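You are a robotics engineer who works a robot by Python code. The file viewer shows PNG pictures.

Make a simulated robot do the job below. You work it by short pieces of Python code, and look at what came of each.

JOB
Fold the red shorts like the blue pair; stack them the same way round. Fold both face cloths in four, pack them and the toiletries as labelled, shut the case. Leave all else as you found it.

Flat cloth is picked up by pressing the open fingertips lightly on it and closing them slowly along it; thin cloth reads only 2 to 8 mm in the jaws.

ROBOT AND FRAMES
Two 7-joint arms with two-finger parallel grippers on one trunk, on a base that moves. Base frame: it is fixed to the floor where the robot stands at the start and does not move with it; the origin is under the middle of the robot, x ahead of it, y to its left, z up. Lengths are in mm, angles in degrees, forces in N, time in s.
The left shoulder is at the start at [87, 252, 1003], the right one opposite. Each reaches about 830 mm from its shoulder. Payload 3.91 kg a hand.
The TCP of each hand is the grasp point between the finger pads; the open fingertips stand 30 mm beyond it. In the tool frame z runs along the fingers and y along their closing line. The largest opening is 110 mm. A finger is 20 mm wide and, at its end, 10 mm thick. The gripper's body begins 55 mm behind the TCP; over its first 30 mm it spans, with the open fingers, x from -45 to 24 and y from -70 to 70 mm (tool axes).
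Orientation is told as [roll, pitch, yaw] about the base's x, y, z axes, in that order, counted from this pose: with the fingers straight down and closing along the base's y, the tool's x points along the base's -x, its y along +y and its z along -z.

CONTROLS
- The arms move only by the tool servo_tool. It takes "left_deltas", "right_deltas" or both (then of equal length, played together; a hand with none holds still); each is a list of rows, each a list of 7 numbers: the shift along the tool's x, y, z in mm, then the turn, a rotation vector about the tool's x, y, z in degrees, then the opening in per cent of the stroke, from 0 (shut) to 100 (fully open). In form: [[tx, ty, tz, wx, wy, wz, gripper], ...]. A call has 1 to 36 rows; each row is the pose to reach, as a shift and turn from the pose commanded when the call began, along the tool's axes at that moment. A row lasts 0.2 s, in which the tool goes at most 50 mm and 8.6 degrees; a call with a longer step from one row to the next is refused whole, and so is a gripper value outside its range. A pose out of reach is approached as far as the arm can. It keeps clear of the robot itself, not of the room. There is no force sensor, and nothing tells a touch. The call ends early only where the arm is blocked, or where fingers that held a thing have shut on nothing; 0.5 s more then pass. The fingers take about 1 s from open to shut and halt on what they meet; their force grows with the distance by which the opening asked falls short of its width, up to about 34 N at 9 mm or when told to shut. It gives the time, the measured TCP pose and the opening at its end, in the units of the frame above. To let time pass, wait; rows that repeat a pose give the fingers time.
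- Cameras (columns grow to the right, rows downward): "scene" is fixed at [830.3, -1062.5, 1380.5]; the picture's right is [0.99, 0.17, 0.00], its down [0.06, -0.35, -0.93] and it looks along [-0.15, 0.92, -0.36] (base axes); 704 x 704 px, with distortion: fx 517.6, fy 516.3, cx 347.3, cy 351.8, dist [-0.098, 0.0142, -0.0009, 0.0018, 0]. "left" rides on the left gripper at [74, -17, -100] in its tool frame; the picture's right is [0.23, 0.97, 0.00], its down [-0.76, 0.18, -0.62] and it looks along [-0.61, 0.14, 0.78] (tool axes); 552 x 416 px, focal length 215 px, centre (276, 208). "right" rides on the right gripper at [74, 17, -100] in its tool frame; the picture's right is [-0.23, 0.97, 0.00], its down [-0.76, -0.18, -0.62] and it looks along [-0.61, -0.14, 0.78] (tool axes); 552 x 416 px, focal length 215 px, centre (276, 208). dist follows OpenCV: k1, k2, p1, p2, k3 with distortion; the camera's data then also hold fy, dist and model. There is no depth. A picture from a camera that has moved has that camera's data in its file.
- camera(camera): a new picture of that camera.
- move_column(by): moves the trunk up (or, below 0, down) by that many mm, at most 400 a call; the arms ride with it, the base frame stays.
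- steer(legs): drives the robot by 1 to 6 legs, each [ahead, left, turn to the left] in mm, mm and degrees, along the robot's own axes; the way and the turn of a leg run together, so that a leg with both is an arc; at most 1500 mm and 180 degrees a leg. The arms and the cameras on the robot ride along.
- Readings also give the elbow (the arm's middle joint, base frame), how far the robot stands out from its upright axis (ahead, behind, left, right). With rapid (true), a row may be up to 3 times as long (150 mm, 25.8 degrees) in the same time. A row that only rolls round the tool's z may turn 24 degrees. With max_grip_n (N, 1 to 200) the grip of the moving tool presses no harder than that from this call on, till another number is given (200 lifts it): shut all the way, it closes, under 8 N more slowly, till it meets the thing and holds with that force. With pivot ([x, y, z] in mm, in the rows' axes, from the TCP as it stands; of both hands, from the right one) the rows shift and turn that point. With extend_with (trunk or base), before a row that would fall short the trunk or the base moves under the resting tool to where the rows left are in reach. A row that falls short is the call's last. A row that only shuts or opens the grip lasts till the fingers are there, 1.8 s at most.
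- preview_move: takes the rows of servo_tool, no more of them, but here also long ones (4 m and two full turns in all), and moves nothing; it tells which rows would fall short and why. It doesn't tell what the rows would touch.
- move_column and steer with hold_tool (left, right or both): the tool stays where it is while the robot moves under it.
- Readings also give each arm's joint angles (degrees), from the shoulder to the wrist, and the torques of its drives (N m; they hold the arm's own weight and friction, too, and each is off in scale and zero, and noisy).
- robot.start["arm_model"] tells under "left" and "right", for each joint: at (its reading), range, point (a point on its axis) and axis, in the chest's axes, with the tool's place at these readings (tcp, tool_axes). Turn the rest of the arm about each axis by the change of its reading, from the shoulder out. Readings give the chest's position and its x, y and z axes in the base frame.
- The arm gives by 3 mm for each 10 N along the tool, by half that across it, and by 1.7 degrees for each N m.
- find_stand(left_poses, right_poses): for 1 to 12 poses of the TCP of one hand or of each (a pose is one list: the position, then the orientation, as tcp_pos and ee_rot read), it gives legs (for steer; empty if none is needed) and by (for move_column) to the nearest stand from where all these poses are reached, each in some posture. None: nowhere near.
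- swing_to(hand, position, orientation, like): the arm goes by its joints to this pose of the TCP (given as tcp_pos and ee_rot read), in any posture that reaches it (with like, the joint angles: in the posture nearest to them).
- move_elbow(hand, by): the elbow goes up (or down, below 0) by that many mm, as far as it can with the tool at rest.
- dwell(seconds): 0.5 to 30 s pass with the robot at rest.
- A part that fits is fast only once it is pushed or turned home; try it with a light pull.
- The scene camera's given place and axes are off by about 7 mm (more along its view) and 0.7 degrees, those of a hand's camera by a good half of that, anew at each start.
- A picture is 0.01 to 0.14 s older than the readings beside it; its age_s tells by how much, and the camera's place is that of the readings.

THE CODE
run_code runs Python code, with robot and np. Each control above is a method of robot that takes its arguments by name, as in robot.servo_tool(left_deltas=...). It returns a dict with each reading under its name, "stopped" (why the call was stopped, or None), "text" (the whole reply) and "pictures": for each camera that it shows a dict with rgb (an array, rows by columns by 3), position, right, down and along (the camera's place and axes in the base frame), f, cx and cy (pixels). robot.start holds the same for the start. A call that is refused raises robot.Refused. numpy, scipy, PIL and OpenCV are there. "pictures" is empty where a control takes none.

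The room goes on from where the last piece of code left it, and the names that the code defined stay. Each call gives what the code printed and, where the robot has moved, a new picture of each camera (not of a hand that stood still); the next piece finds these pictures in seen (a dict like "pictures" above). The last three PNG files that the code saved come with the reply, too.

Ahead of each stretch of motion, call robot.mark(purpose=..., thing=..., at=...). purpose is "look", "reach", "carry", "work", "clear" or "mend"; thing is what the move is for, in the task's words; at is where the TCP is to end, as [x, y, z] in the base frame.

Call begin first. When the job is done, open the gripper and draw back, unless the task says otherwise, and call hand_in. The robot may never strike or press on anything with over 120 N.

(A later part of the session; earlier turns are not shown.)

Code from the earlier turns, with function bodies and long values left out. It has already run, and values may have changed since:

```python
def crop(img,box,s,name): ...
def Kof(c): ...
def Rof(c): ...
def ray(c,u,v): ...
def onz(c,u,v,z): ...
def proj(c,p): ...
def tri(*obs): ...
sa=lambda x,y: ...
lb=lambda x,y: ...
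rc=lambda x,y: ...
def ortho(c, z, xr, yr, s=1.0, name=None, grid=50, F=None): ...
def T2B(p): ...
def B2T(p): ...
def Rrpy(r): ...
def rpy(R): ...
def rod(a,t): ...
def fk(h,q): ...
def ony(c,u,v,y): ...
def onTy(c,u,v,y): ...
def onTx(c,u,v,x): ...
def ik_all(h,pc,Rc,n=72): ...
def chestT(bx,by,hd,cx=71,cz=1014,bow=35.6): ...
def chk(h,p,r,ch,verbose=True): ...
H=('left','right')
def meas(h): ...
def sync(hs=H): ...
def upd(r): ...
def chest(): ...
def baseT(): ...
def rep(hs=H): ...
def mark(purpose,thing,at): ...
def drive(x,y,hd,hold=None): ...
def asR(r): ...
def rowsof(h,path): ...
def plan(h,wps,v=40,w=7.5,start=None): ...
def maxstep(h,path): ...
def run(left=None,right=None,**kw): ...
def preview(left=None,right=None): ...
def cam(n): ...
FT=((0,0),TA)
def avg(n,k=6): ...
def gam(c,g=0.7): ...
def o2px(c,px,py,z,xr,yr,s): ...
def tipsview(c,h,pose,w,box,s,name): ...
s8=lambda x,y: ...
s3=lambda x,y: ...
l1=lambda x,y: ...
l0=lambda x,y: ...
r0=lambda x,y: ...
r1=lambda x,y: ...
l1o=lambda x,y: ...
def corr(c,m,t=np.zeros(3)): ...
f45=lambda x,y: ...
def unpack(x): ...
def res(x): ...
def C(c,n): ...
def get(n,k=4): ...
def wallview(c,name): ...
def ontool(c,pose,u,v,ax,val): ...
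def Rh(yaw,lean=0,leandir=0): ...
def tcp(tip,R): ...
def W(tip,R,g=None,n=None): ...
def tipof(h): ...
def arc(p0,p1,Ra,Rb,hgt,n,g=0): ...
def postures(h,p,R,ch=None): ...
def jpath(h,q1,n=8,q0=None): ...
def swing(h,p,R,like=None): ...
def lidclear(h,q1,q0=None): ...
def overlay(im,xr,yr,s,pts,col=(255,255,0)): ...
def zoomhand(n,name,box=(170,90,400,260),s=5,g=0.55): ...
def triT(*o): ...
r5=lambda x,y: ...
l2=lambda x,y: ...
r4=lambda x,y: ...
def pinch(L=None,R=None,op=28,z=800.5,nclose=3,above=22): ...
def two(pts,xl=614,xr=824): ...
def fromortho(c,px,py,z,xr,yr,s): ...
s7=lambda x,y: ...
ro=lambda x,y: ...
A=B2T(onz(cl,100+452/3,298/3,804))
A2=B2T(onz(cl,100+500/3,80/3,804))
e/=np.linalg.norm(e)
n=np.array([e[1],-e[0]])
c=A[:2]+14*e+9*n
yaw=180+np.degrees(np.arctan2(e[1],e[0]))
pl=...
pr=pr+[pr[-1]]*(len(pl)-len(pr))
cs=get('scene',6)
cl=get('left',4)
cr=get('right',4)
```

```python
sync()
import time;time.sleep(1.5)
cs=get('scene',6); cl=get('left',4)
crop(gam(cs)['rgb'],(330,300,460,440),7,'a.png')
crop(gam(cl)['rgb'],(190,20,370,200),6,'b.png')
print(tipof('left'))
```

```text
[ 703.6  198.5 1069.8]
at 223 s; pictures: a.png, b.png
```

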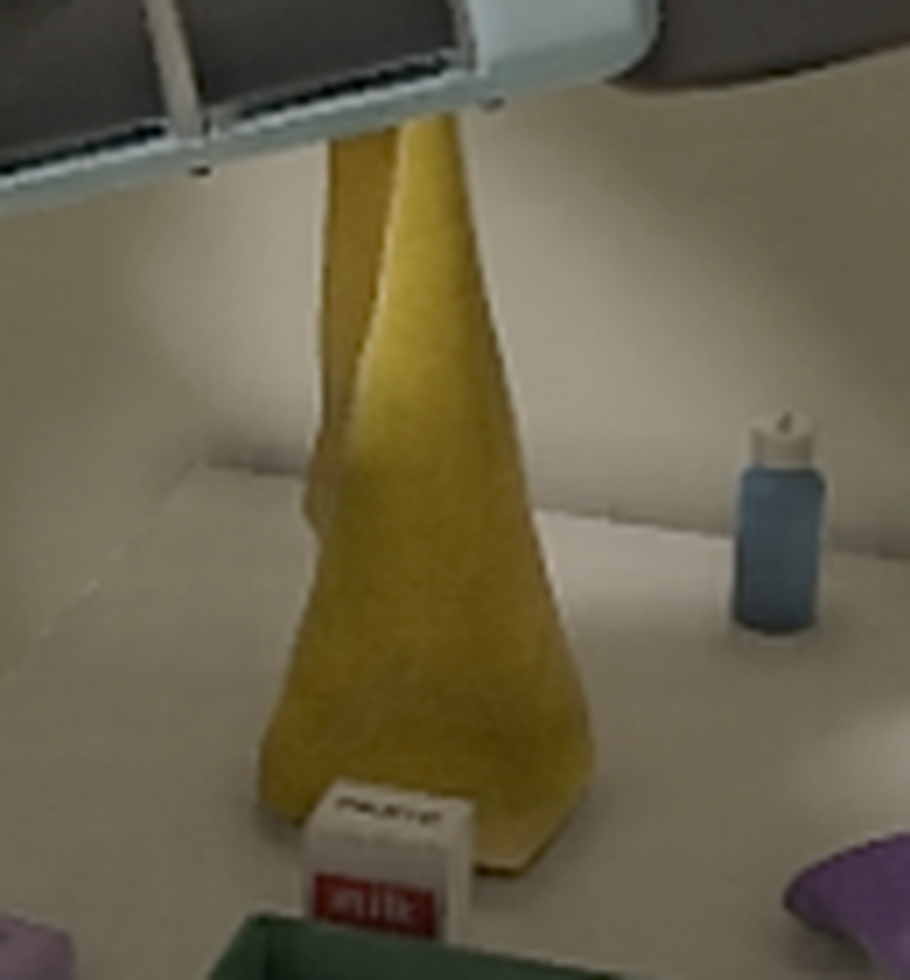

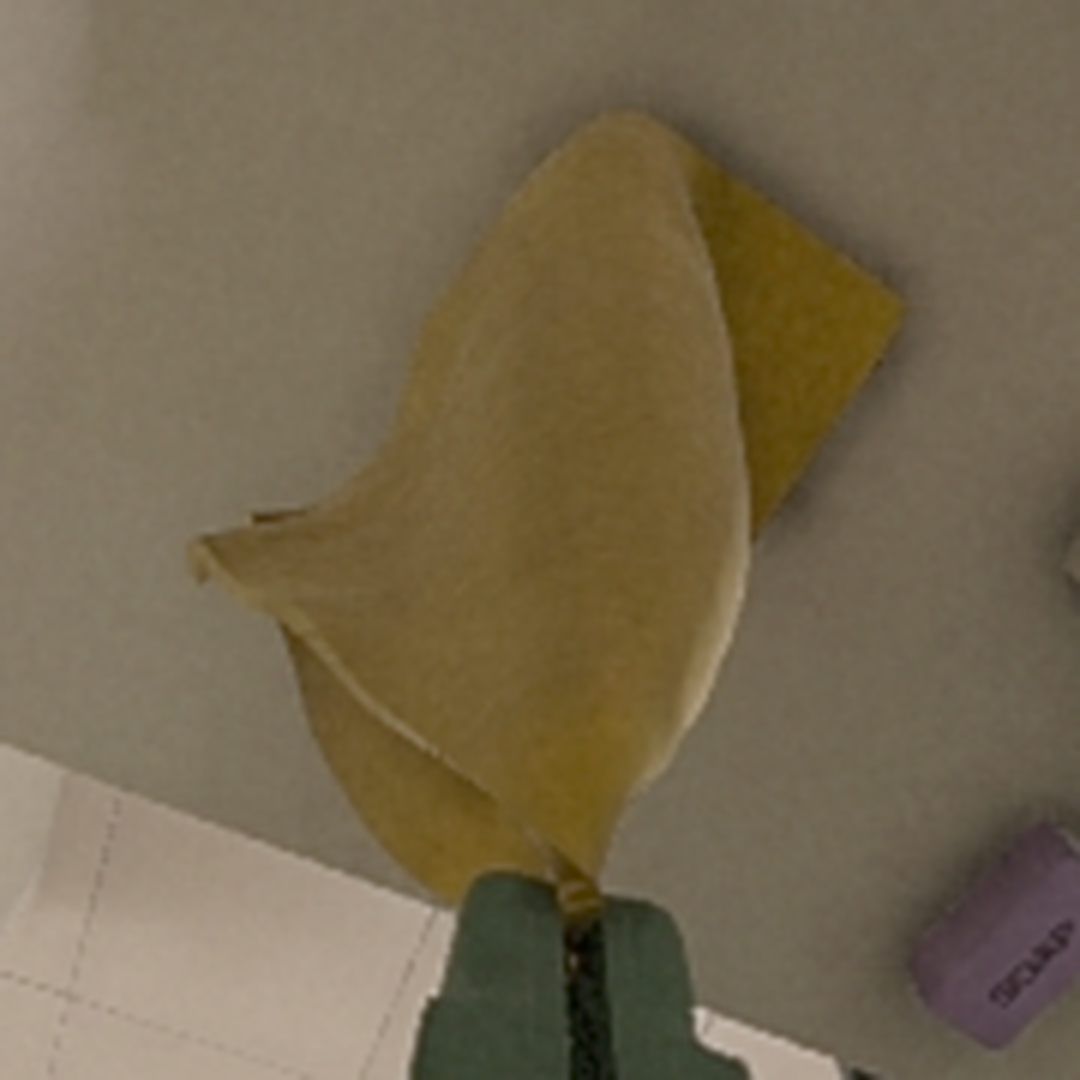

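```python
def go(left=None,right=None,**kw):
    D={h:list(p) for h,p in(('left',left),('right',right)) if p};n=max(len(p) for p in D.values())
    for h in D: D[h]+=[D[h][-1]]*(n-len(D[h]))
    ix=np.unique(np.linspace(0,n-1,min(n,36)).round().astype(int))
    t=robot.preview_move(**{h+'_deltas':rowsof(h,[D[h][i] for i in ix]) for h in D})['text']
    ms={h:np.round(maxstep(h,D[h]),1) for h in D}
    if 'every row is in reach' not in t or any(m[0]>50 for m in ms.values()): raise RuntimeError(str(ms)+t)
    return run(left,right,**kw)
mark('mend','yellow face cloth',[575,225,935])
pl=plan('left',[W([640,210,1010],Rh(186,8,170),0,3),W([575,225,935],Rh(182,15,170),0,4)])
go(pl);rep(['left']);time.sleep(1)
cs=get('scene',6); cl=get('left',4)
crop(gam(cs)['rgb'],(310,300,460,440),6,'a.png')
crop(gam(cl)['rgb'],(100,0,420,240),3.3,'b.png')
```

```text
STOP clock: 225.3
left_tcp_pos: [604.2, 109.0, 970.7]
left_ee_rot: [3.1, 14.1, 171.8]
left_width: 3.2
left_joint angles: [121.7, 21.8, -89.3, 115.1, -92.7, 77.7, 41.5]
left_joint torques: [15.49, 1.9, 11.16, -0.77, -0.21, -0.19, -0.09]
left_elbow: [336.8, 340.1, 1149.9]
right_tcp_pos: [954.1, 7.5, 1005.4]
right_ee_rot: [0.1, -0.2, 168.9]
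right_width: 27.2
right_joint angles: [138.4, 41.4, -113.0, 75.9, -72.7, 85.5, 85.7]
right_joint torques: [19.21, -2.82, 7.45, -2.33, -0.04, 0.07, -0.01]
right_elbow: [846.0, -280.9, 1211.3]
left joints allow a turn about the tool's z of: [210.0, -130.0]
trunk travel left (down, up): [-391.0, 123.0]
robot x, y, heading: [299.8, -179.2, 44.1]
stands out: [660.0, 290.0, 400.0, 530.0]
chest position: [336.2, -145.1, 1136.3]
chest axes: [[0.6376, 0.6153, -0.4635], [-0.6943, 0.7197, 0.0001], [0.3336, 0.3217, 0.8861]]
stopped in row 7 (left hand): the arm was blocked; the commanded pose is now the measured one
STOPPED: stopped in row 7 (left hand): the arm was blocked; the commanded pose is now the measured one
left T [572.3 222.3 970.7] [   3.1   14.1 -177.2] w 3.2 err [0. 0. 0.] elbow [ 266.  398. 1150.] q [122.  22. -89. 115. -93.  78.  42.]
base [ 328.5 -118.7   55.1] t 225.3
at 225 s; pictures: scene, left, a.png, b.png
```

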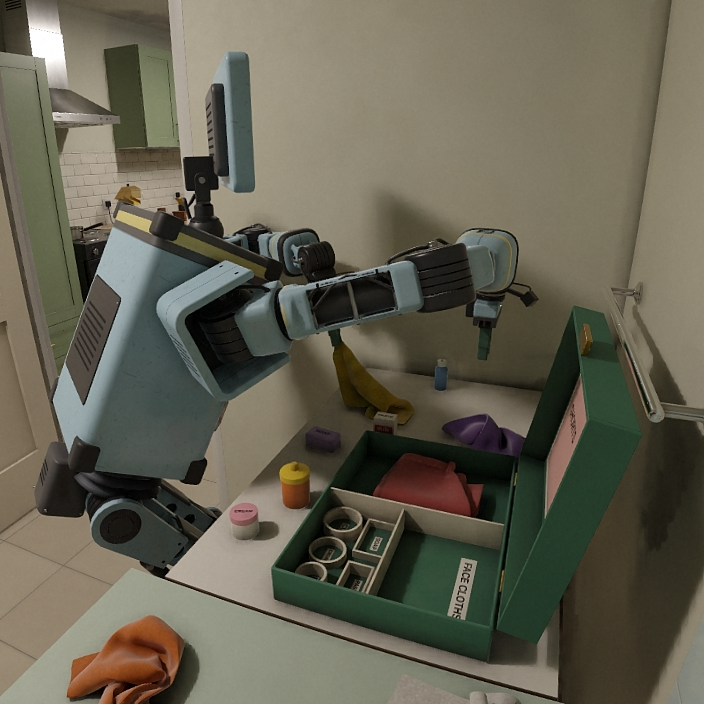

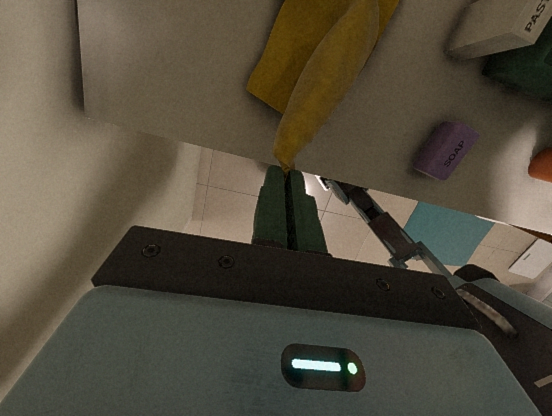

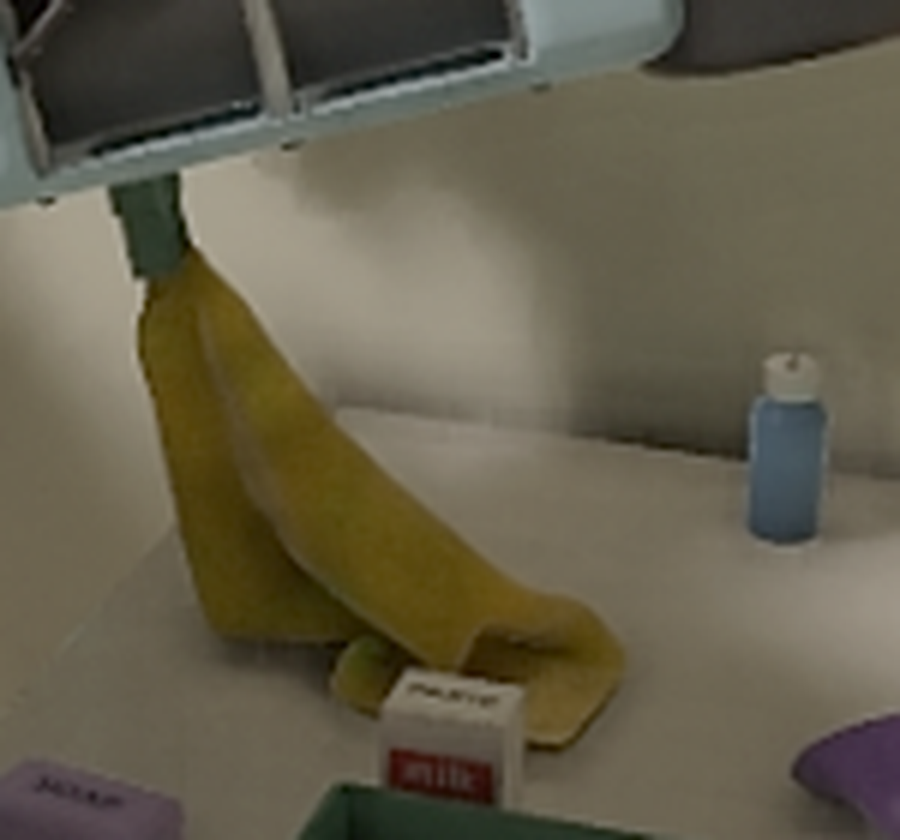

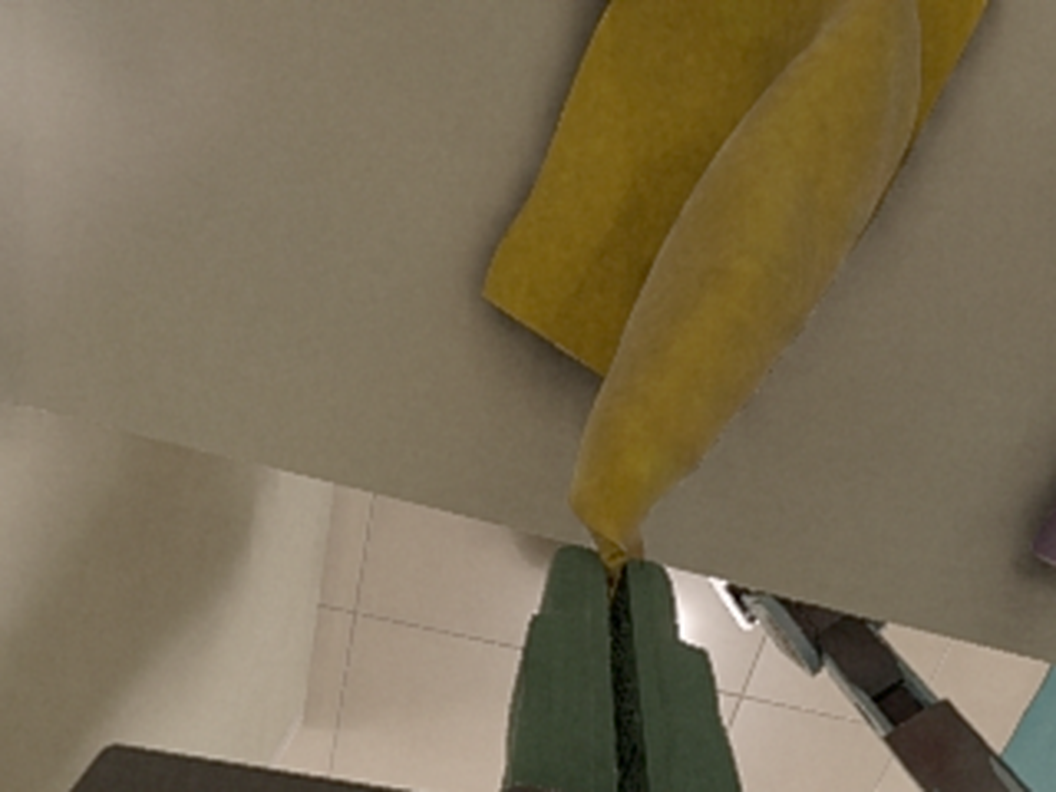

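```python
D=B2T(onz(cl,100+485/3.3,295/3.3,805));D2=B2T(onz(cl,100+605/3.3,376/3.3,805));D3=B2T(onz(cl,100+610/3.3,0,805));print(D,D2,D3)
mark('mend','yellow face cloth',[745,270,950])
pl=plan('left',[W([595,215,935],Rh(182,5,170),0,4)])
pr=plan('right',[W([755,265,955],Rh(-180,5,0),28,6)])
go(pl,pr);rep();time.sleep(1)
cs=get('scene',6); cl=get('left',4);cr=get('right',4)
crop(gam(cr)['rgb'],(150,0,470,240),3.3,'a.png')
crop(gam(cl)['rgb'],(100,0,420,240),3.3,'b.png')
ortho(gam(cr),806,(580,860),(60,380),3,'c.png',F=FT)
```

```text
[634.5 261.1 805. ] [620.7 213.5 805. ] [721.7 241.2 805. ]
left T [593.2 215.5 965.3] [   0.8    5.2 -178. ] w 3.2 err [0.7 0.1 0.4] elbow [ 312.  377. 1159.] q [123.  13. -91. 105. -88.  84.  39.]
right T [757.4 265.6 985.5] [  0.   -5.1 179.8] w 27.2 err [-0.2  0.6  0.6] elbow [ 845.  -32. 1215.] q [ 136.   26. -110.   84.  -68.   79.  108.]
base [ 328.5 -118.7   55.1] t 227.1
at 227 s; pictures: scene, right, left, a.png, b.png, c.png
```

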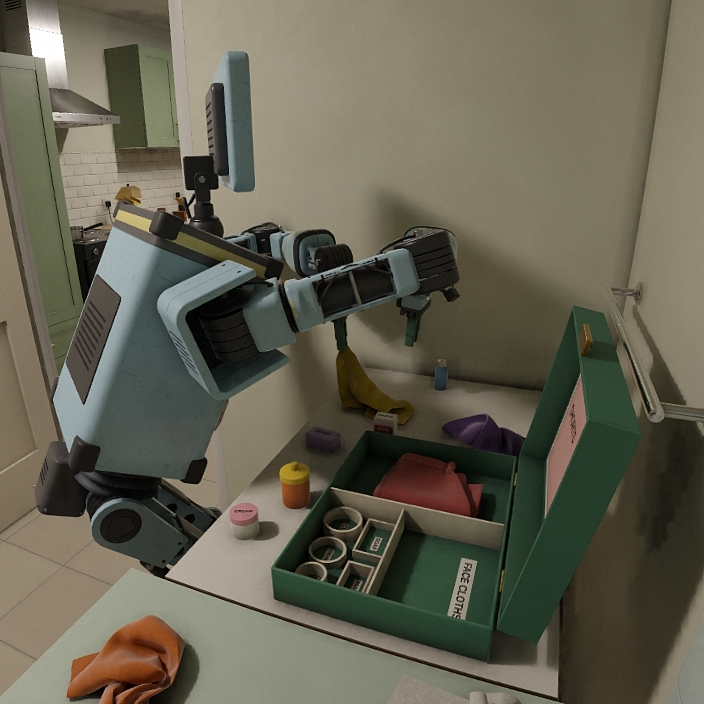

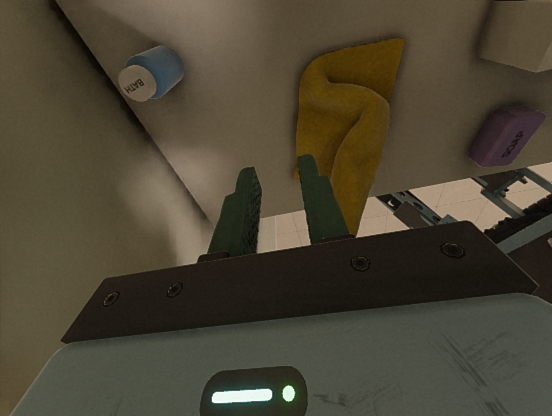

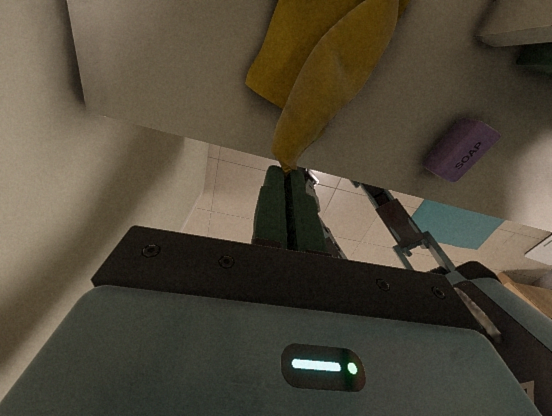

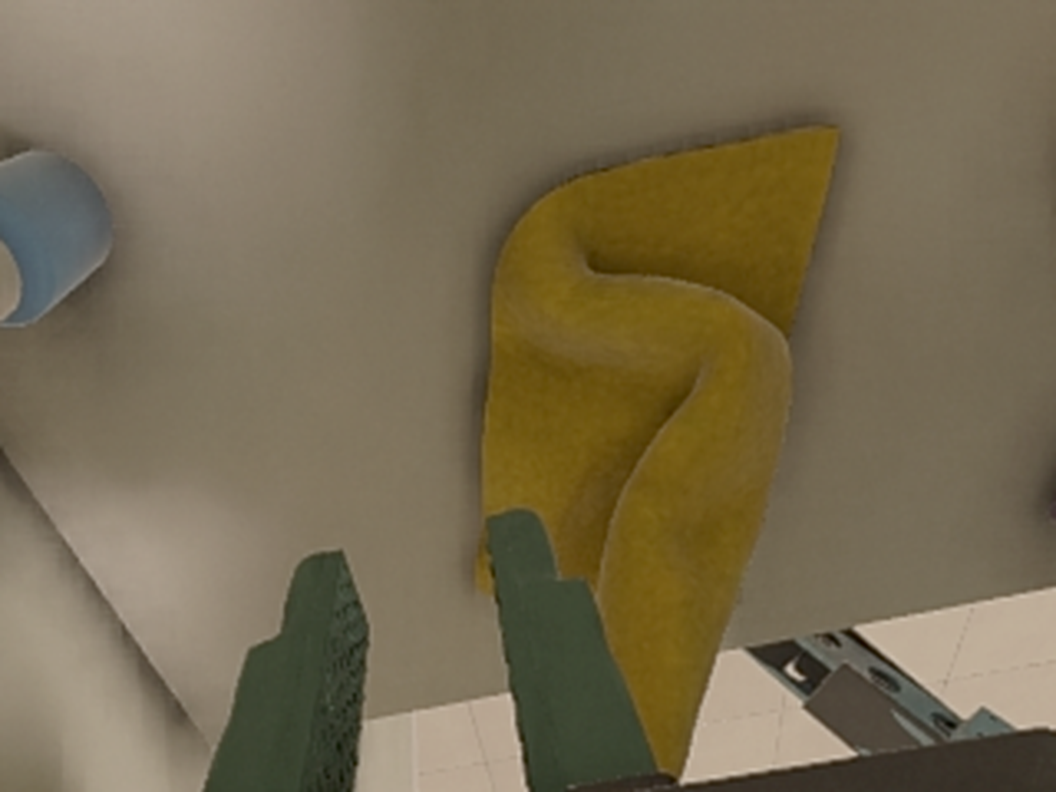

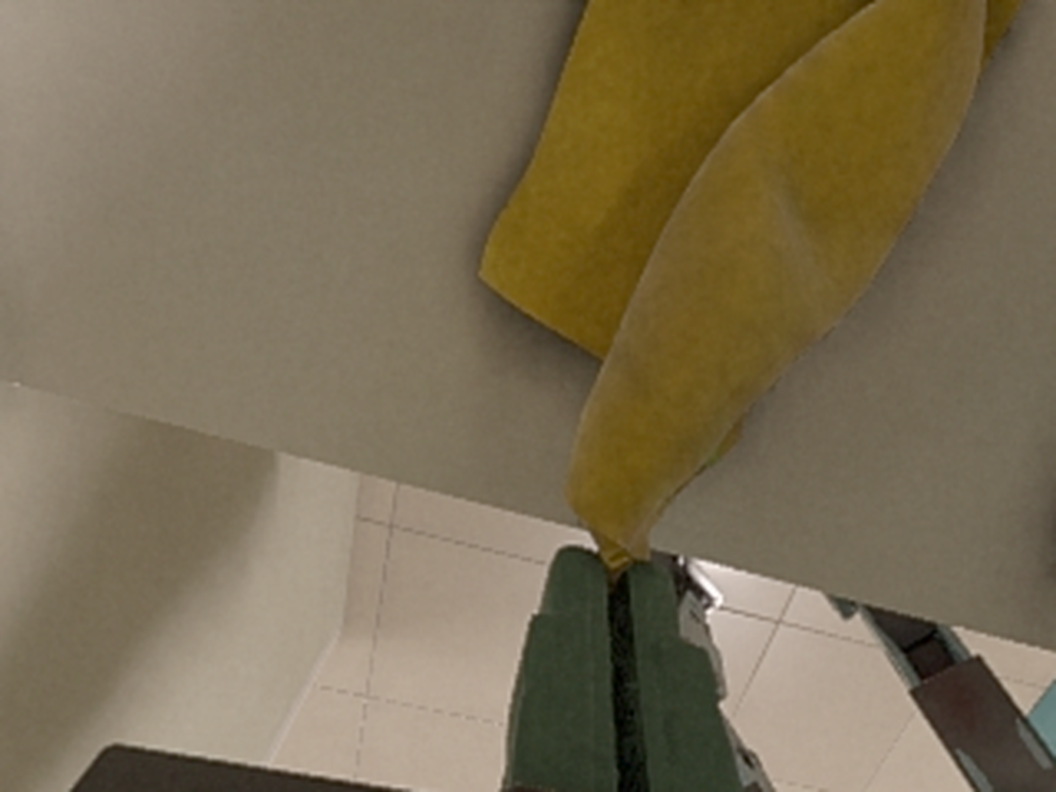

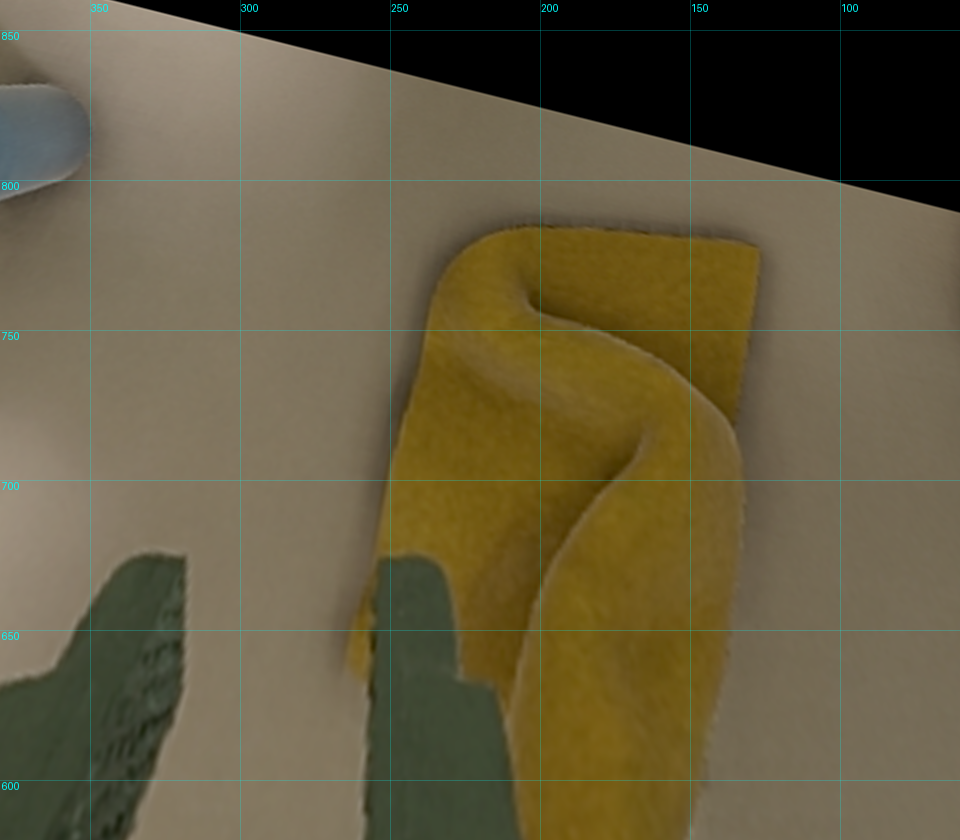

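```python
cl=get('left',12);cr=get('right',12);cs=get('scene',12)
crop(gam(cl,.6)['rgb'],(225,40,305,120),12,'a.png')
crop(gam(cr,.6)['rgb'],(270,120,350,200),12,'b.png')
crop(gam(cs,.6)['rgb'],(325,345,425,430),10,'c.png')
print(triT((cl,100+480/3.3,274/3.3),(cr,150+478/3.3,595/3.3)))
```

```text
(array([635., 263., 808.]), [1.4, 1.4])
at 227 s; pictures: a.png, b.png, c.png
```

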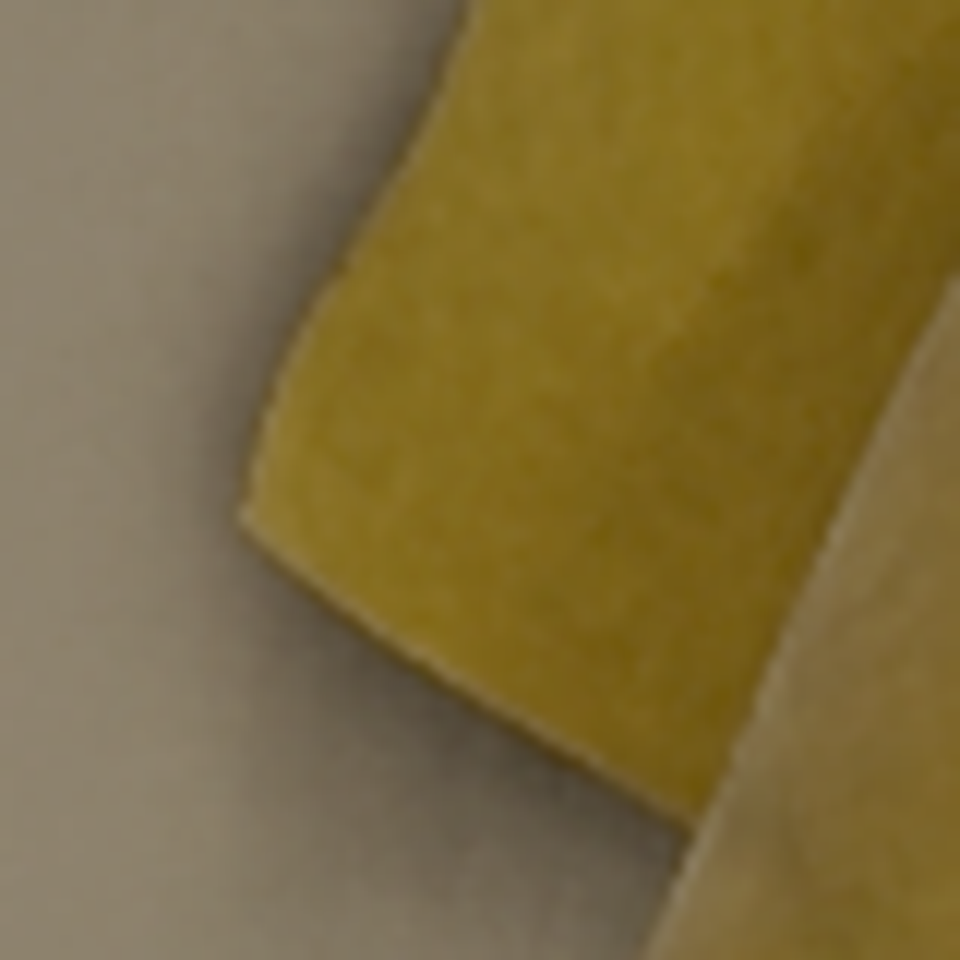

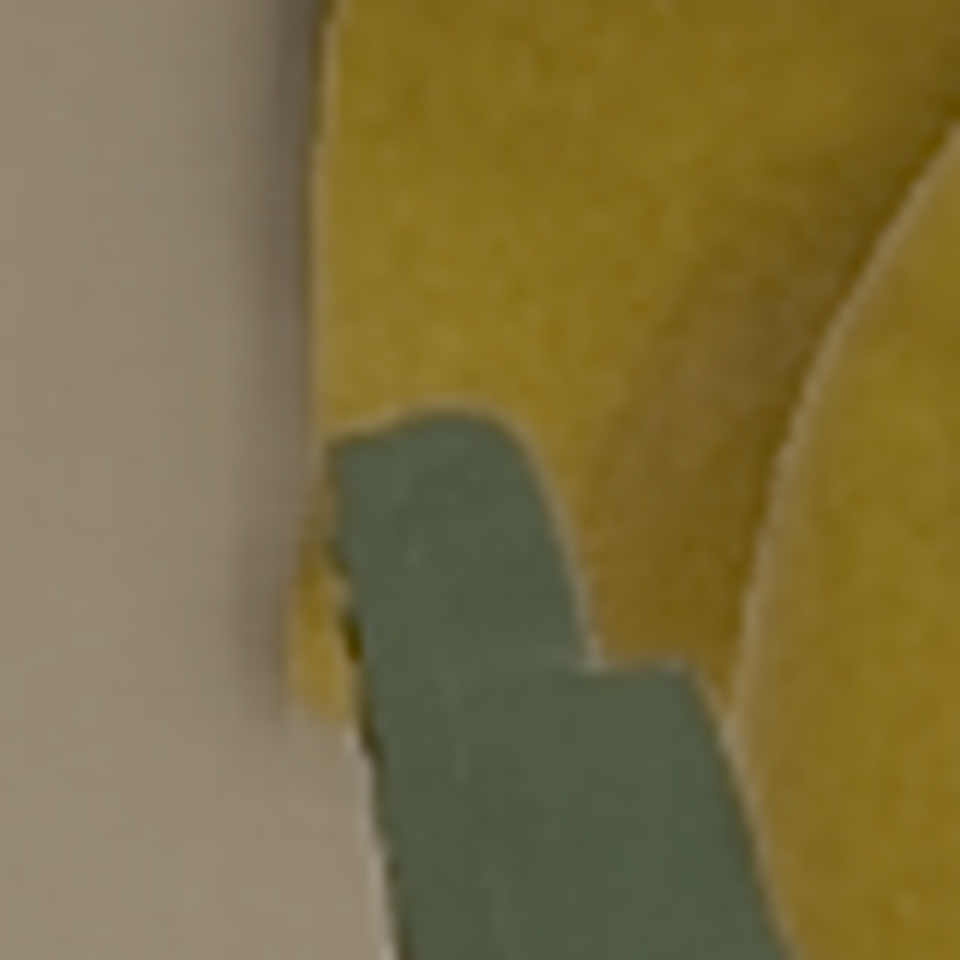

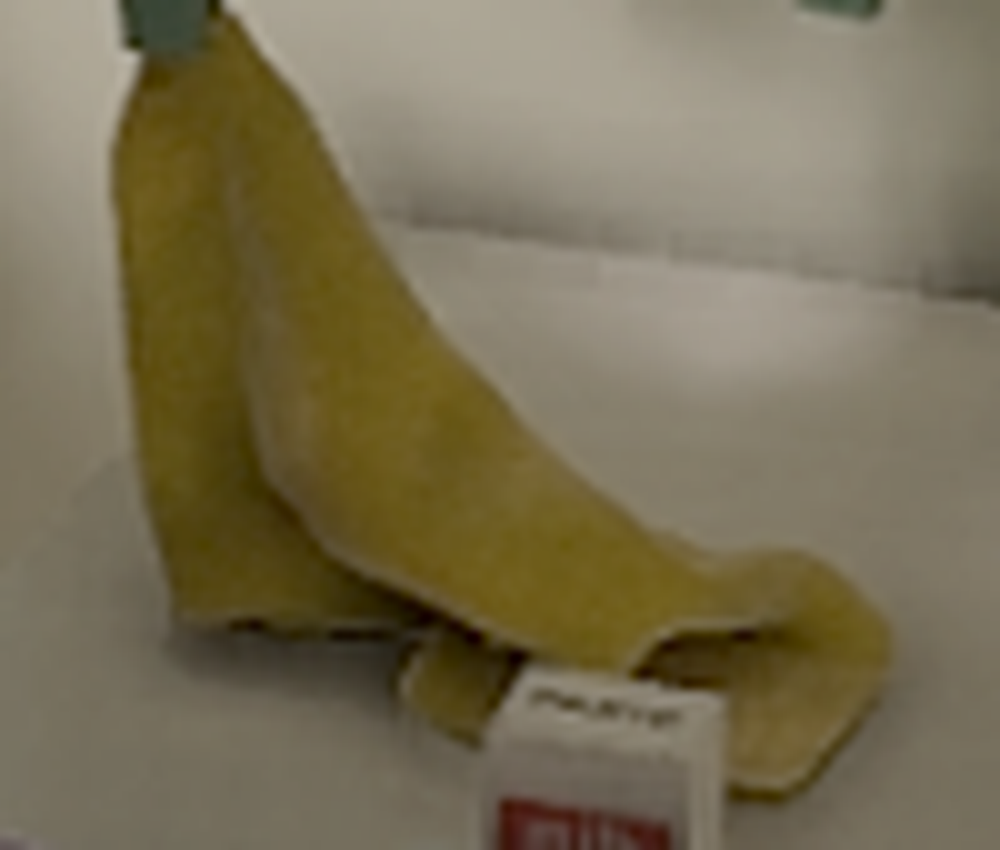

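```python
mark('reach','yellow face cloth',[650,250,860])
pl=plan('left',[W([610,165,895],Rh(182,0,170),0,2),W([625,125,850],Rh(180),0,2),W([625,120,850],Rh(180),22,1),W([625,140,900],Rh(178),28,2),W([648,250,870],Rh(168),26,4)])
pr=plan('right',[W([850,220,960],Rh(-140),28,6),W([810,150,900],Rh(-95),28,6)])
preview(pl,pr)
```

```text
{'left': array([41.5,  2.5]), 'right': array([26. ,  7.5])} 12 every row is in reach
at 227 s; pictures: scene
```

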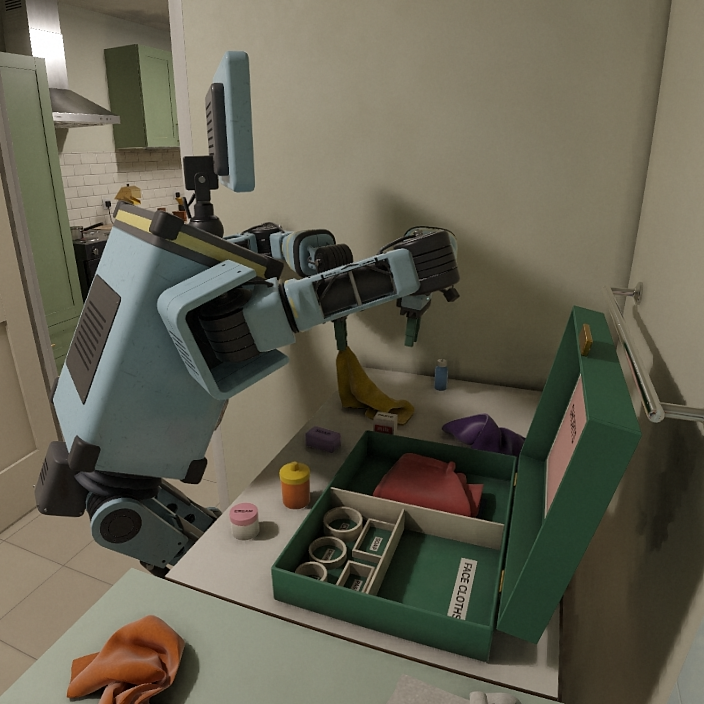

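```python
go(pl,pr);rep();time.sleep(.5)
cl=get('left',6);cr=get('right',6)
ortho(gam(cl),806,(580,780),(120,340),4,'a.png',F=FT)
ortho(gam(cr),804,(660,860),(60,280),4,'b.png',F=FT)
```

```text
left T [648.5 250.2 900.1] [  0.2   0.2 167.9] w 25.2 err [0.5 0.2 0.1] elbow [ 357.  352. 1120.] q [117.   4. -96.  84. -90.  84.  12.]
right T [809.  150.2 930.5] [  0.3   0.1 -94.8] w 27.2 err [-1.   0.2  0.5] elbow [ 897. -139. 1177.] q [ 131.   47. -109.  107.  -84.   79.   28.]
base [ 328.5 -118.7   55.1] t 229.9
at 230 s; pictures: scene, right, left, a.png, b.png
```

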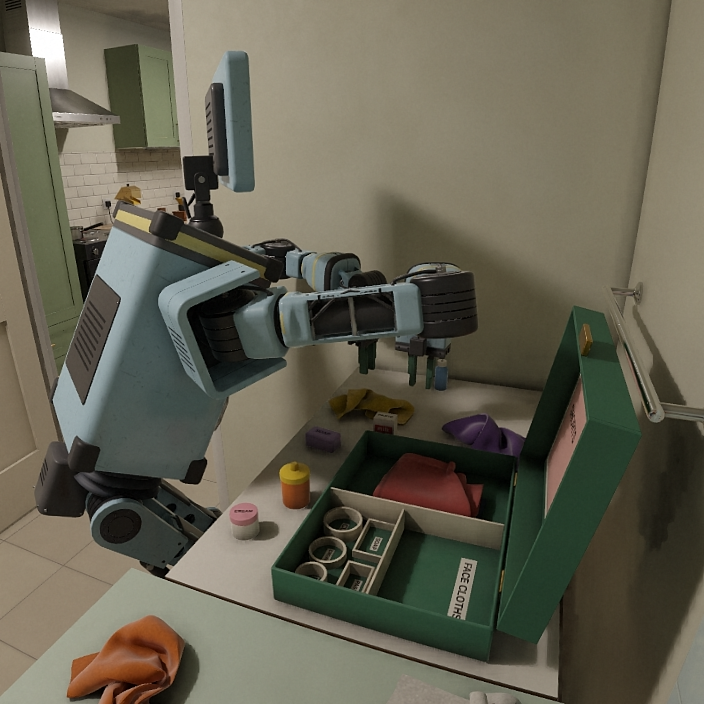

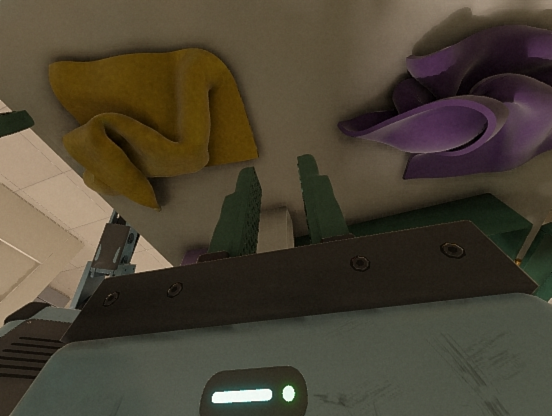

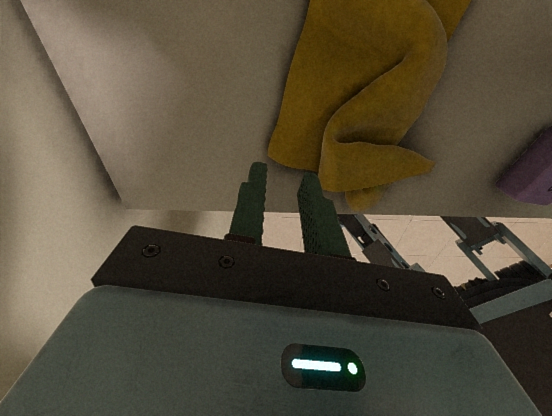

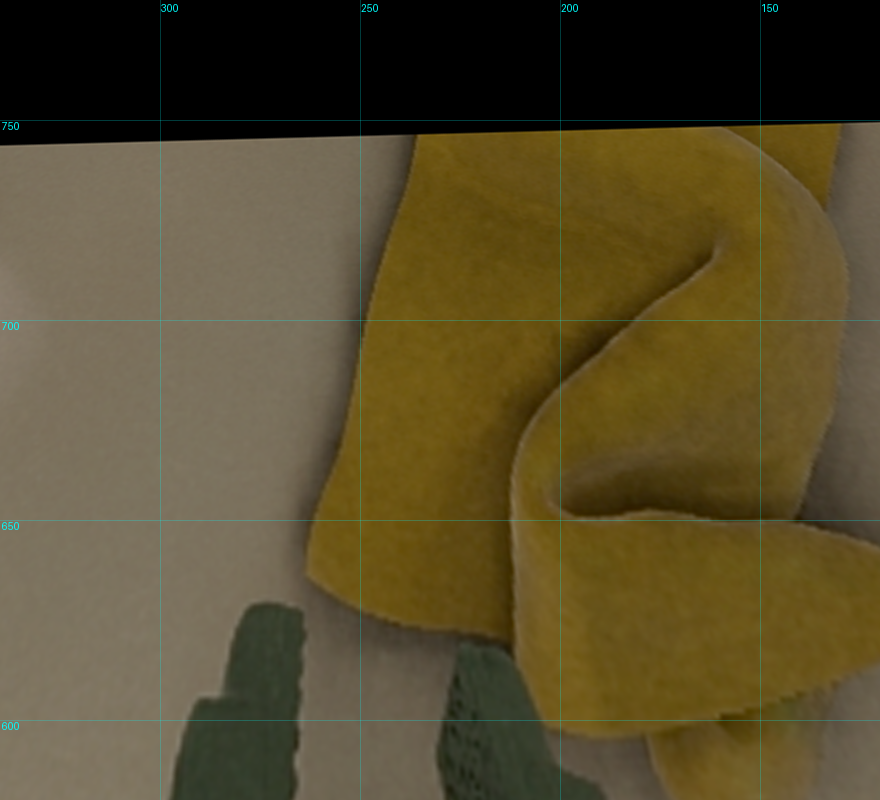

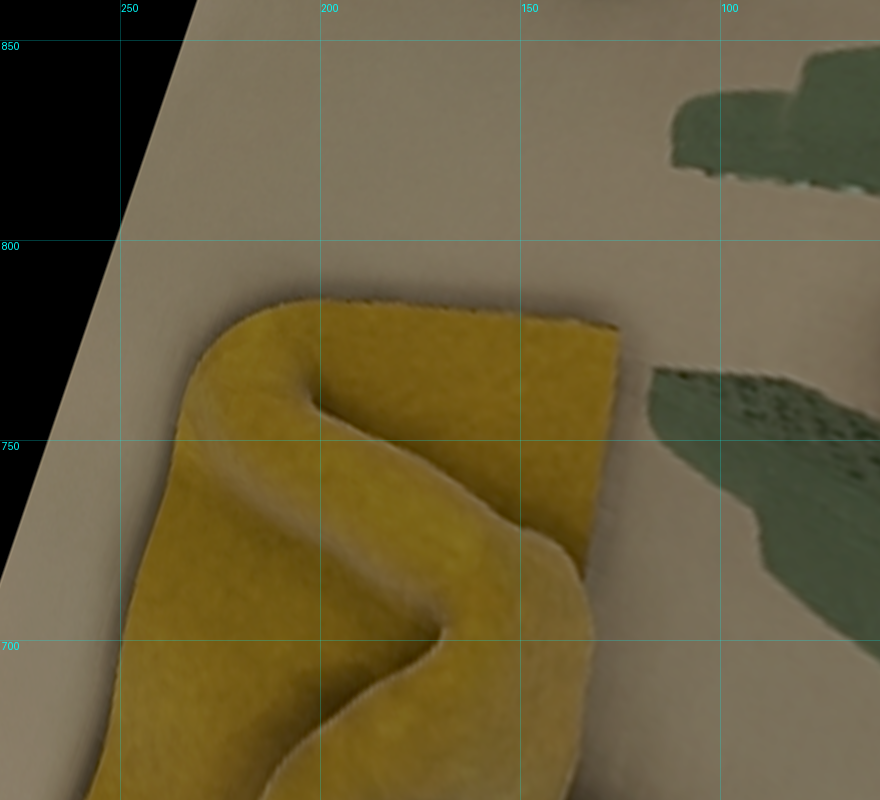

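```python
mark('reach','yellow face cloth',[770,140,800.5])
RL,RR=Rh(168),Rh(-95.4)
pl=plan('left',[W([647,252.5,825],RL,26,3),W([647,252.5,800.5],RL,26,2)])
pr=plan('right',[W([771,140.3,825],RR,28,3),W([771,140.3,800.5],RR,28,2)])
go(pl,pr);print({h:tipof(h) for h in H})
run(plan('left',[W([647,252.5,800.5],RL,0,3)]),plan('right',[W([771,140.3,800.5],RR,0,3)]));rep()
cl=get('left',4);cr=get('right',4)
crop(gam(cl)['rgb'],(180,60,400,260),4,'a.png');crop(gam(cr)['rgb'],(160,60,380,260),4,'b.png')
```

```text
{'left': array([647.9, 252.6, 804.1]), 'right': array([770.2, 140.5, 803. ])}
left T [648.1 251.6 834.2] [  0.    0.2 167.8] w 2.8 err [ 1.1 -0.9  3.7] elbow [ 360.  346. 1085.] q [ 111.    3. -100.   81.  -95.   79.   11.]
right T [769.2 140.3 834.3] [  0.    0.5 -95.3] w 3.6 err [-1.8  0.   3.8] elbow [ 896. -119. 1136.] q [ 122.   44. -114.  111.  -95.   69.   37.]
base [ 328.5 -118.7   55.1] t 233.0
at 233 s; pictures: scene, right, left, a.png, b.png
```

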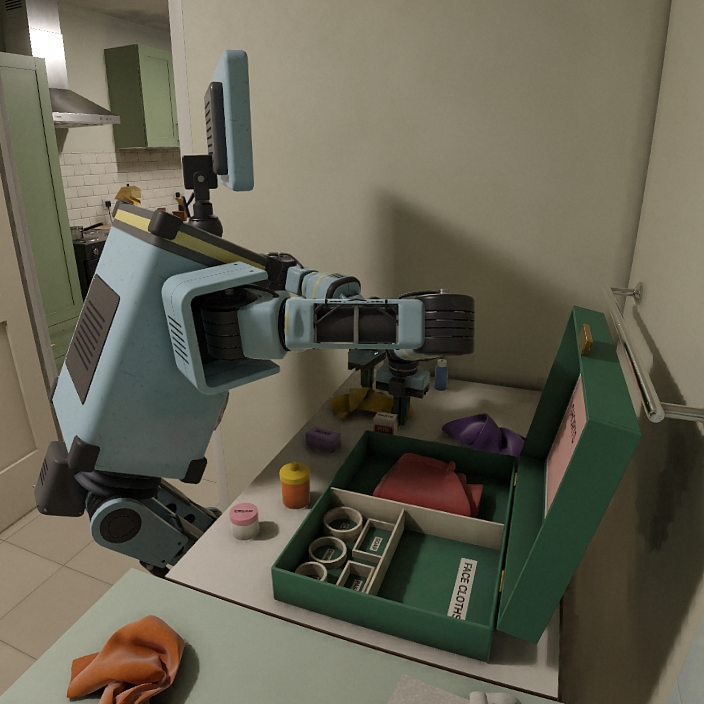

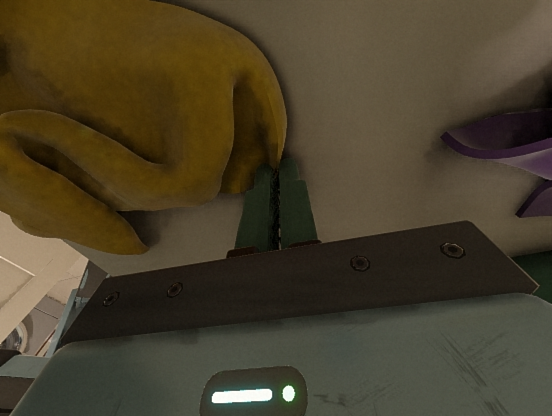

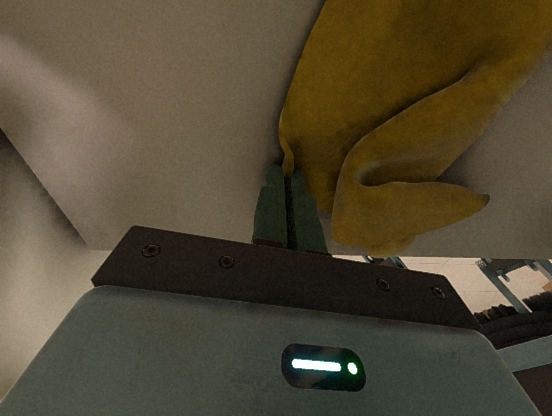

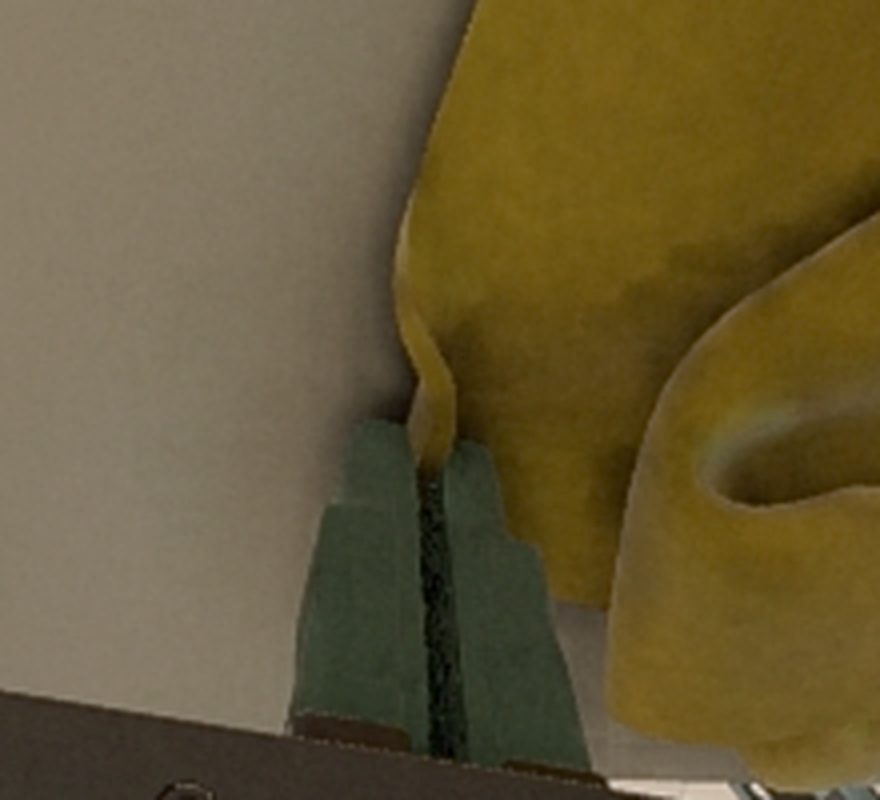

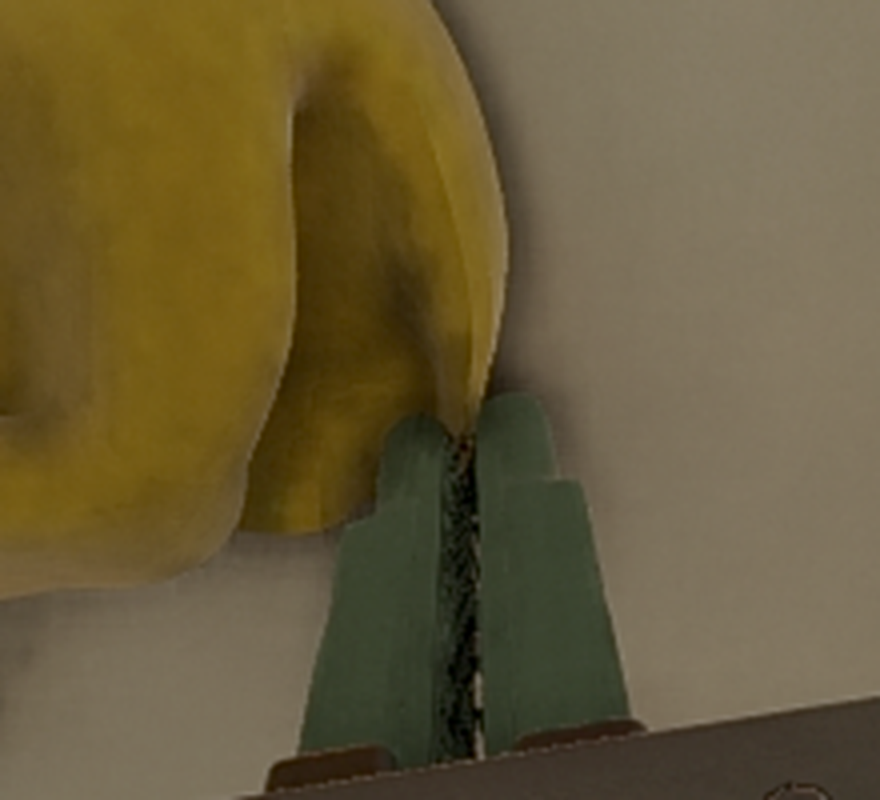

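```python
mark('work','yellow face cloth',[830,290,1080])
pl=plan('left',[W([640,255,870],Rh(170),0,3),W([620,275,990],Rh(176),0,6),W([612,290,1080],Rh(180),0,5)])
pr=plan('right',[W([790,165,870],Rh(-75),0,3),W([820,235,990],Rh(-33),0,6),W([830,290,1080],Rh(0),0,5)])
print(max(np.linalg.norm(a[0]-b[0]) for a,b in zip(pl,pr)))
go(pl,pr);rep();time.sleep(1.5)
cl=get('left',4);cr=get('right',4);cs=get('scene',4)
crop(gam(cl)['rgb'],(130,0,430,230),3.5,'a.png');crop(gam(cr)['rgb'],(130,0,430,230),3.5,'b.png');crop(gam(cs)['rgb'],(300,280,480,440),5,'c.png')
```

```text
218.0
left T [ 612.3  290.6 1110.4] [  0.2   0.3 179.8] w 2.8 err [0.3 0.6 0.4] elbow [ 319.  357. 1231.] q [135.  10. -84.  81. -74. 101.  18.]
right T [ 829.4  289.7 1111.1] [ 0.   0.1 -0.1] w 3.2 err [-0.6 -0.3  1.1] elbow [ 822.  -12. 1236.] q [138.  21. -96.  60. -74. 101. -86.]
base [ 328.5 -118.7   55.1] t 236.3
at 239 s; pictures: scene, right, left, a.png, b.png, c.png
```

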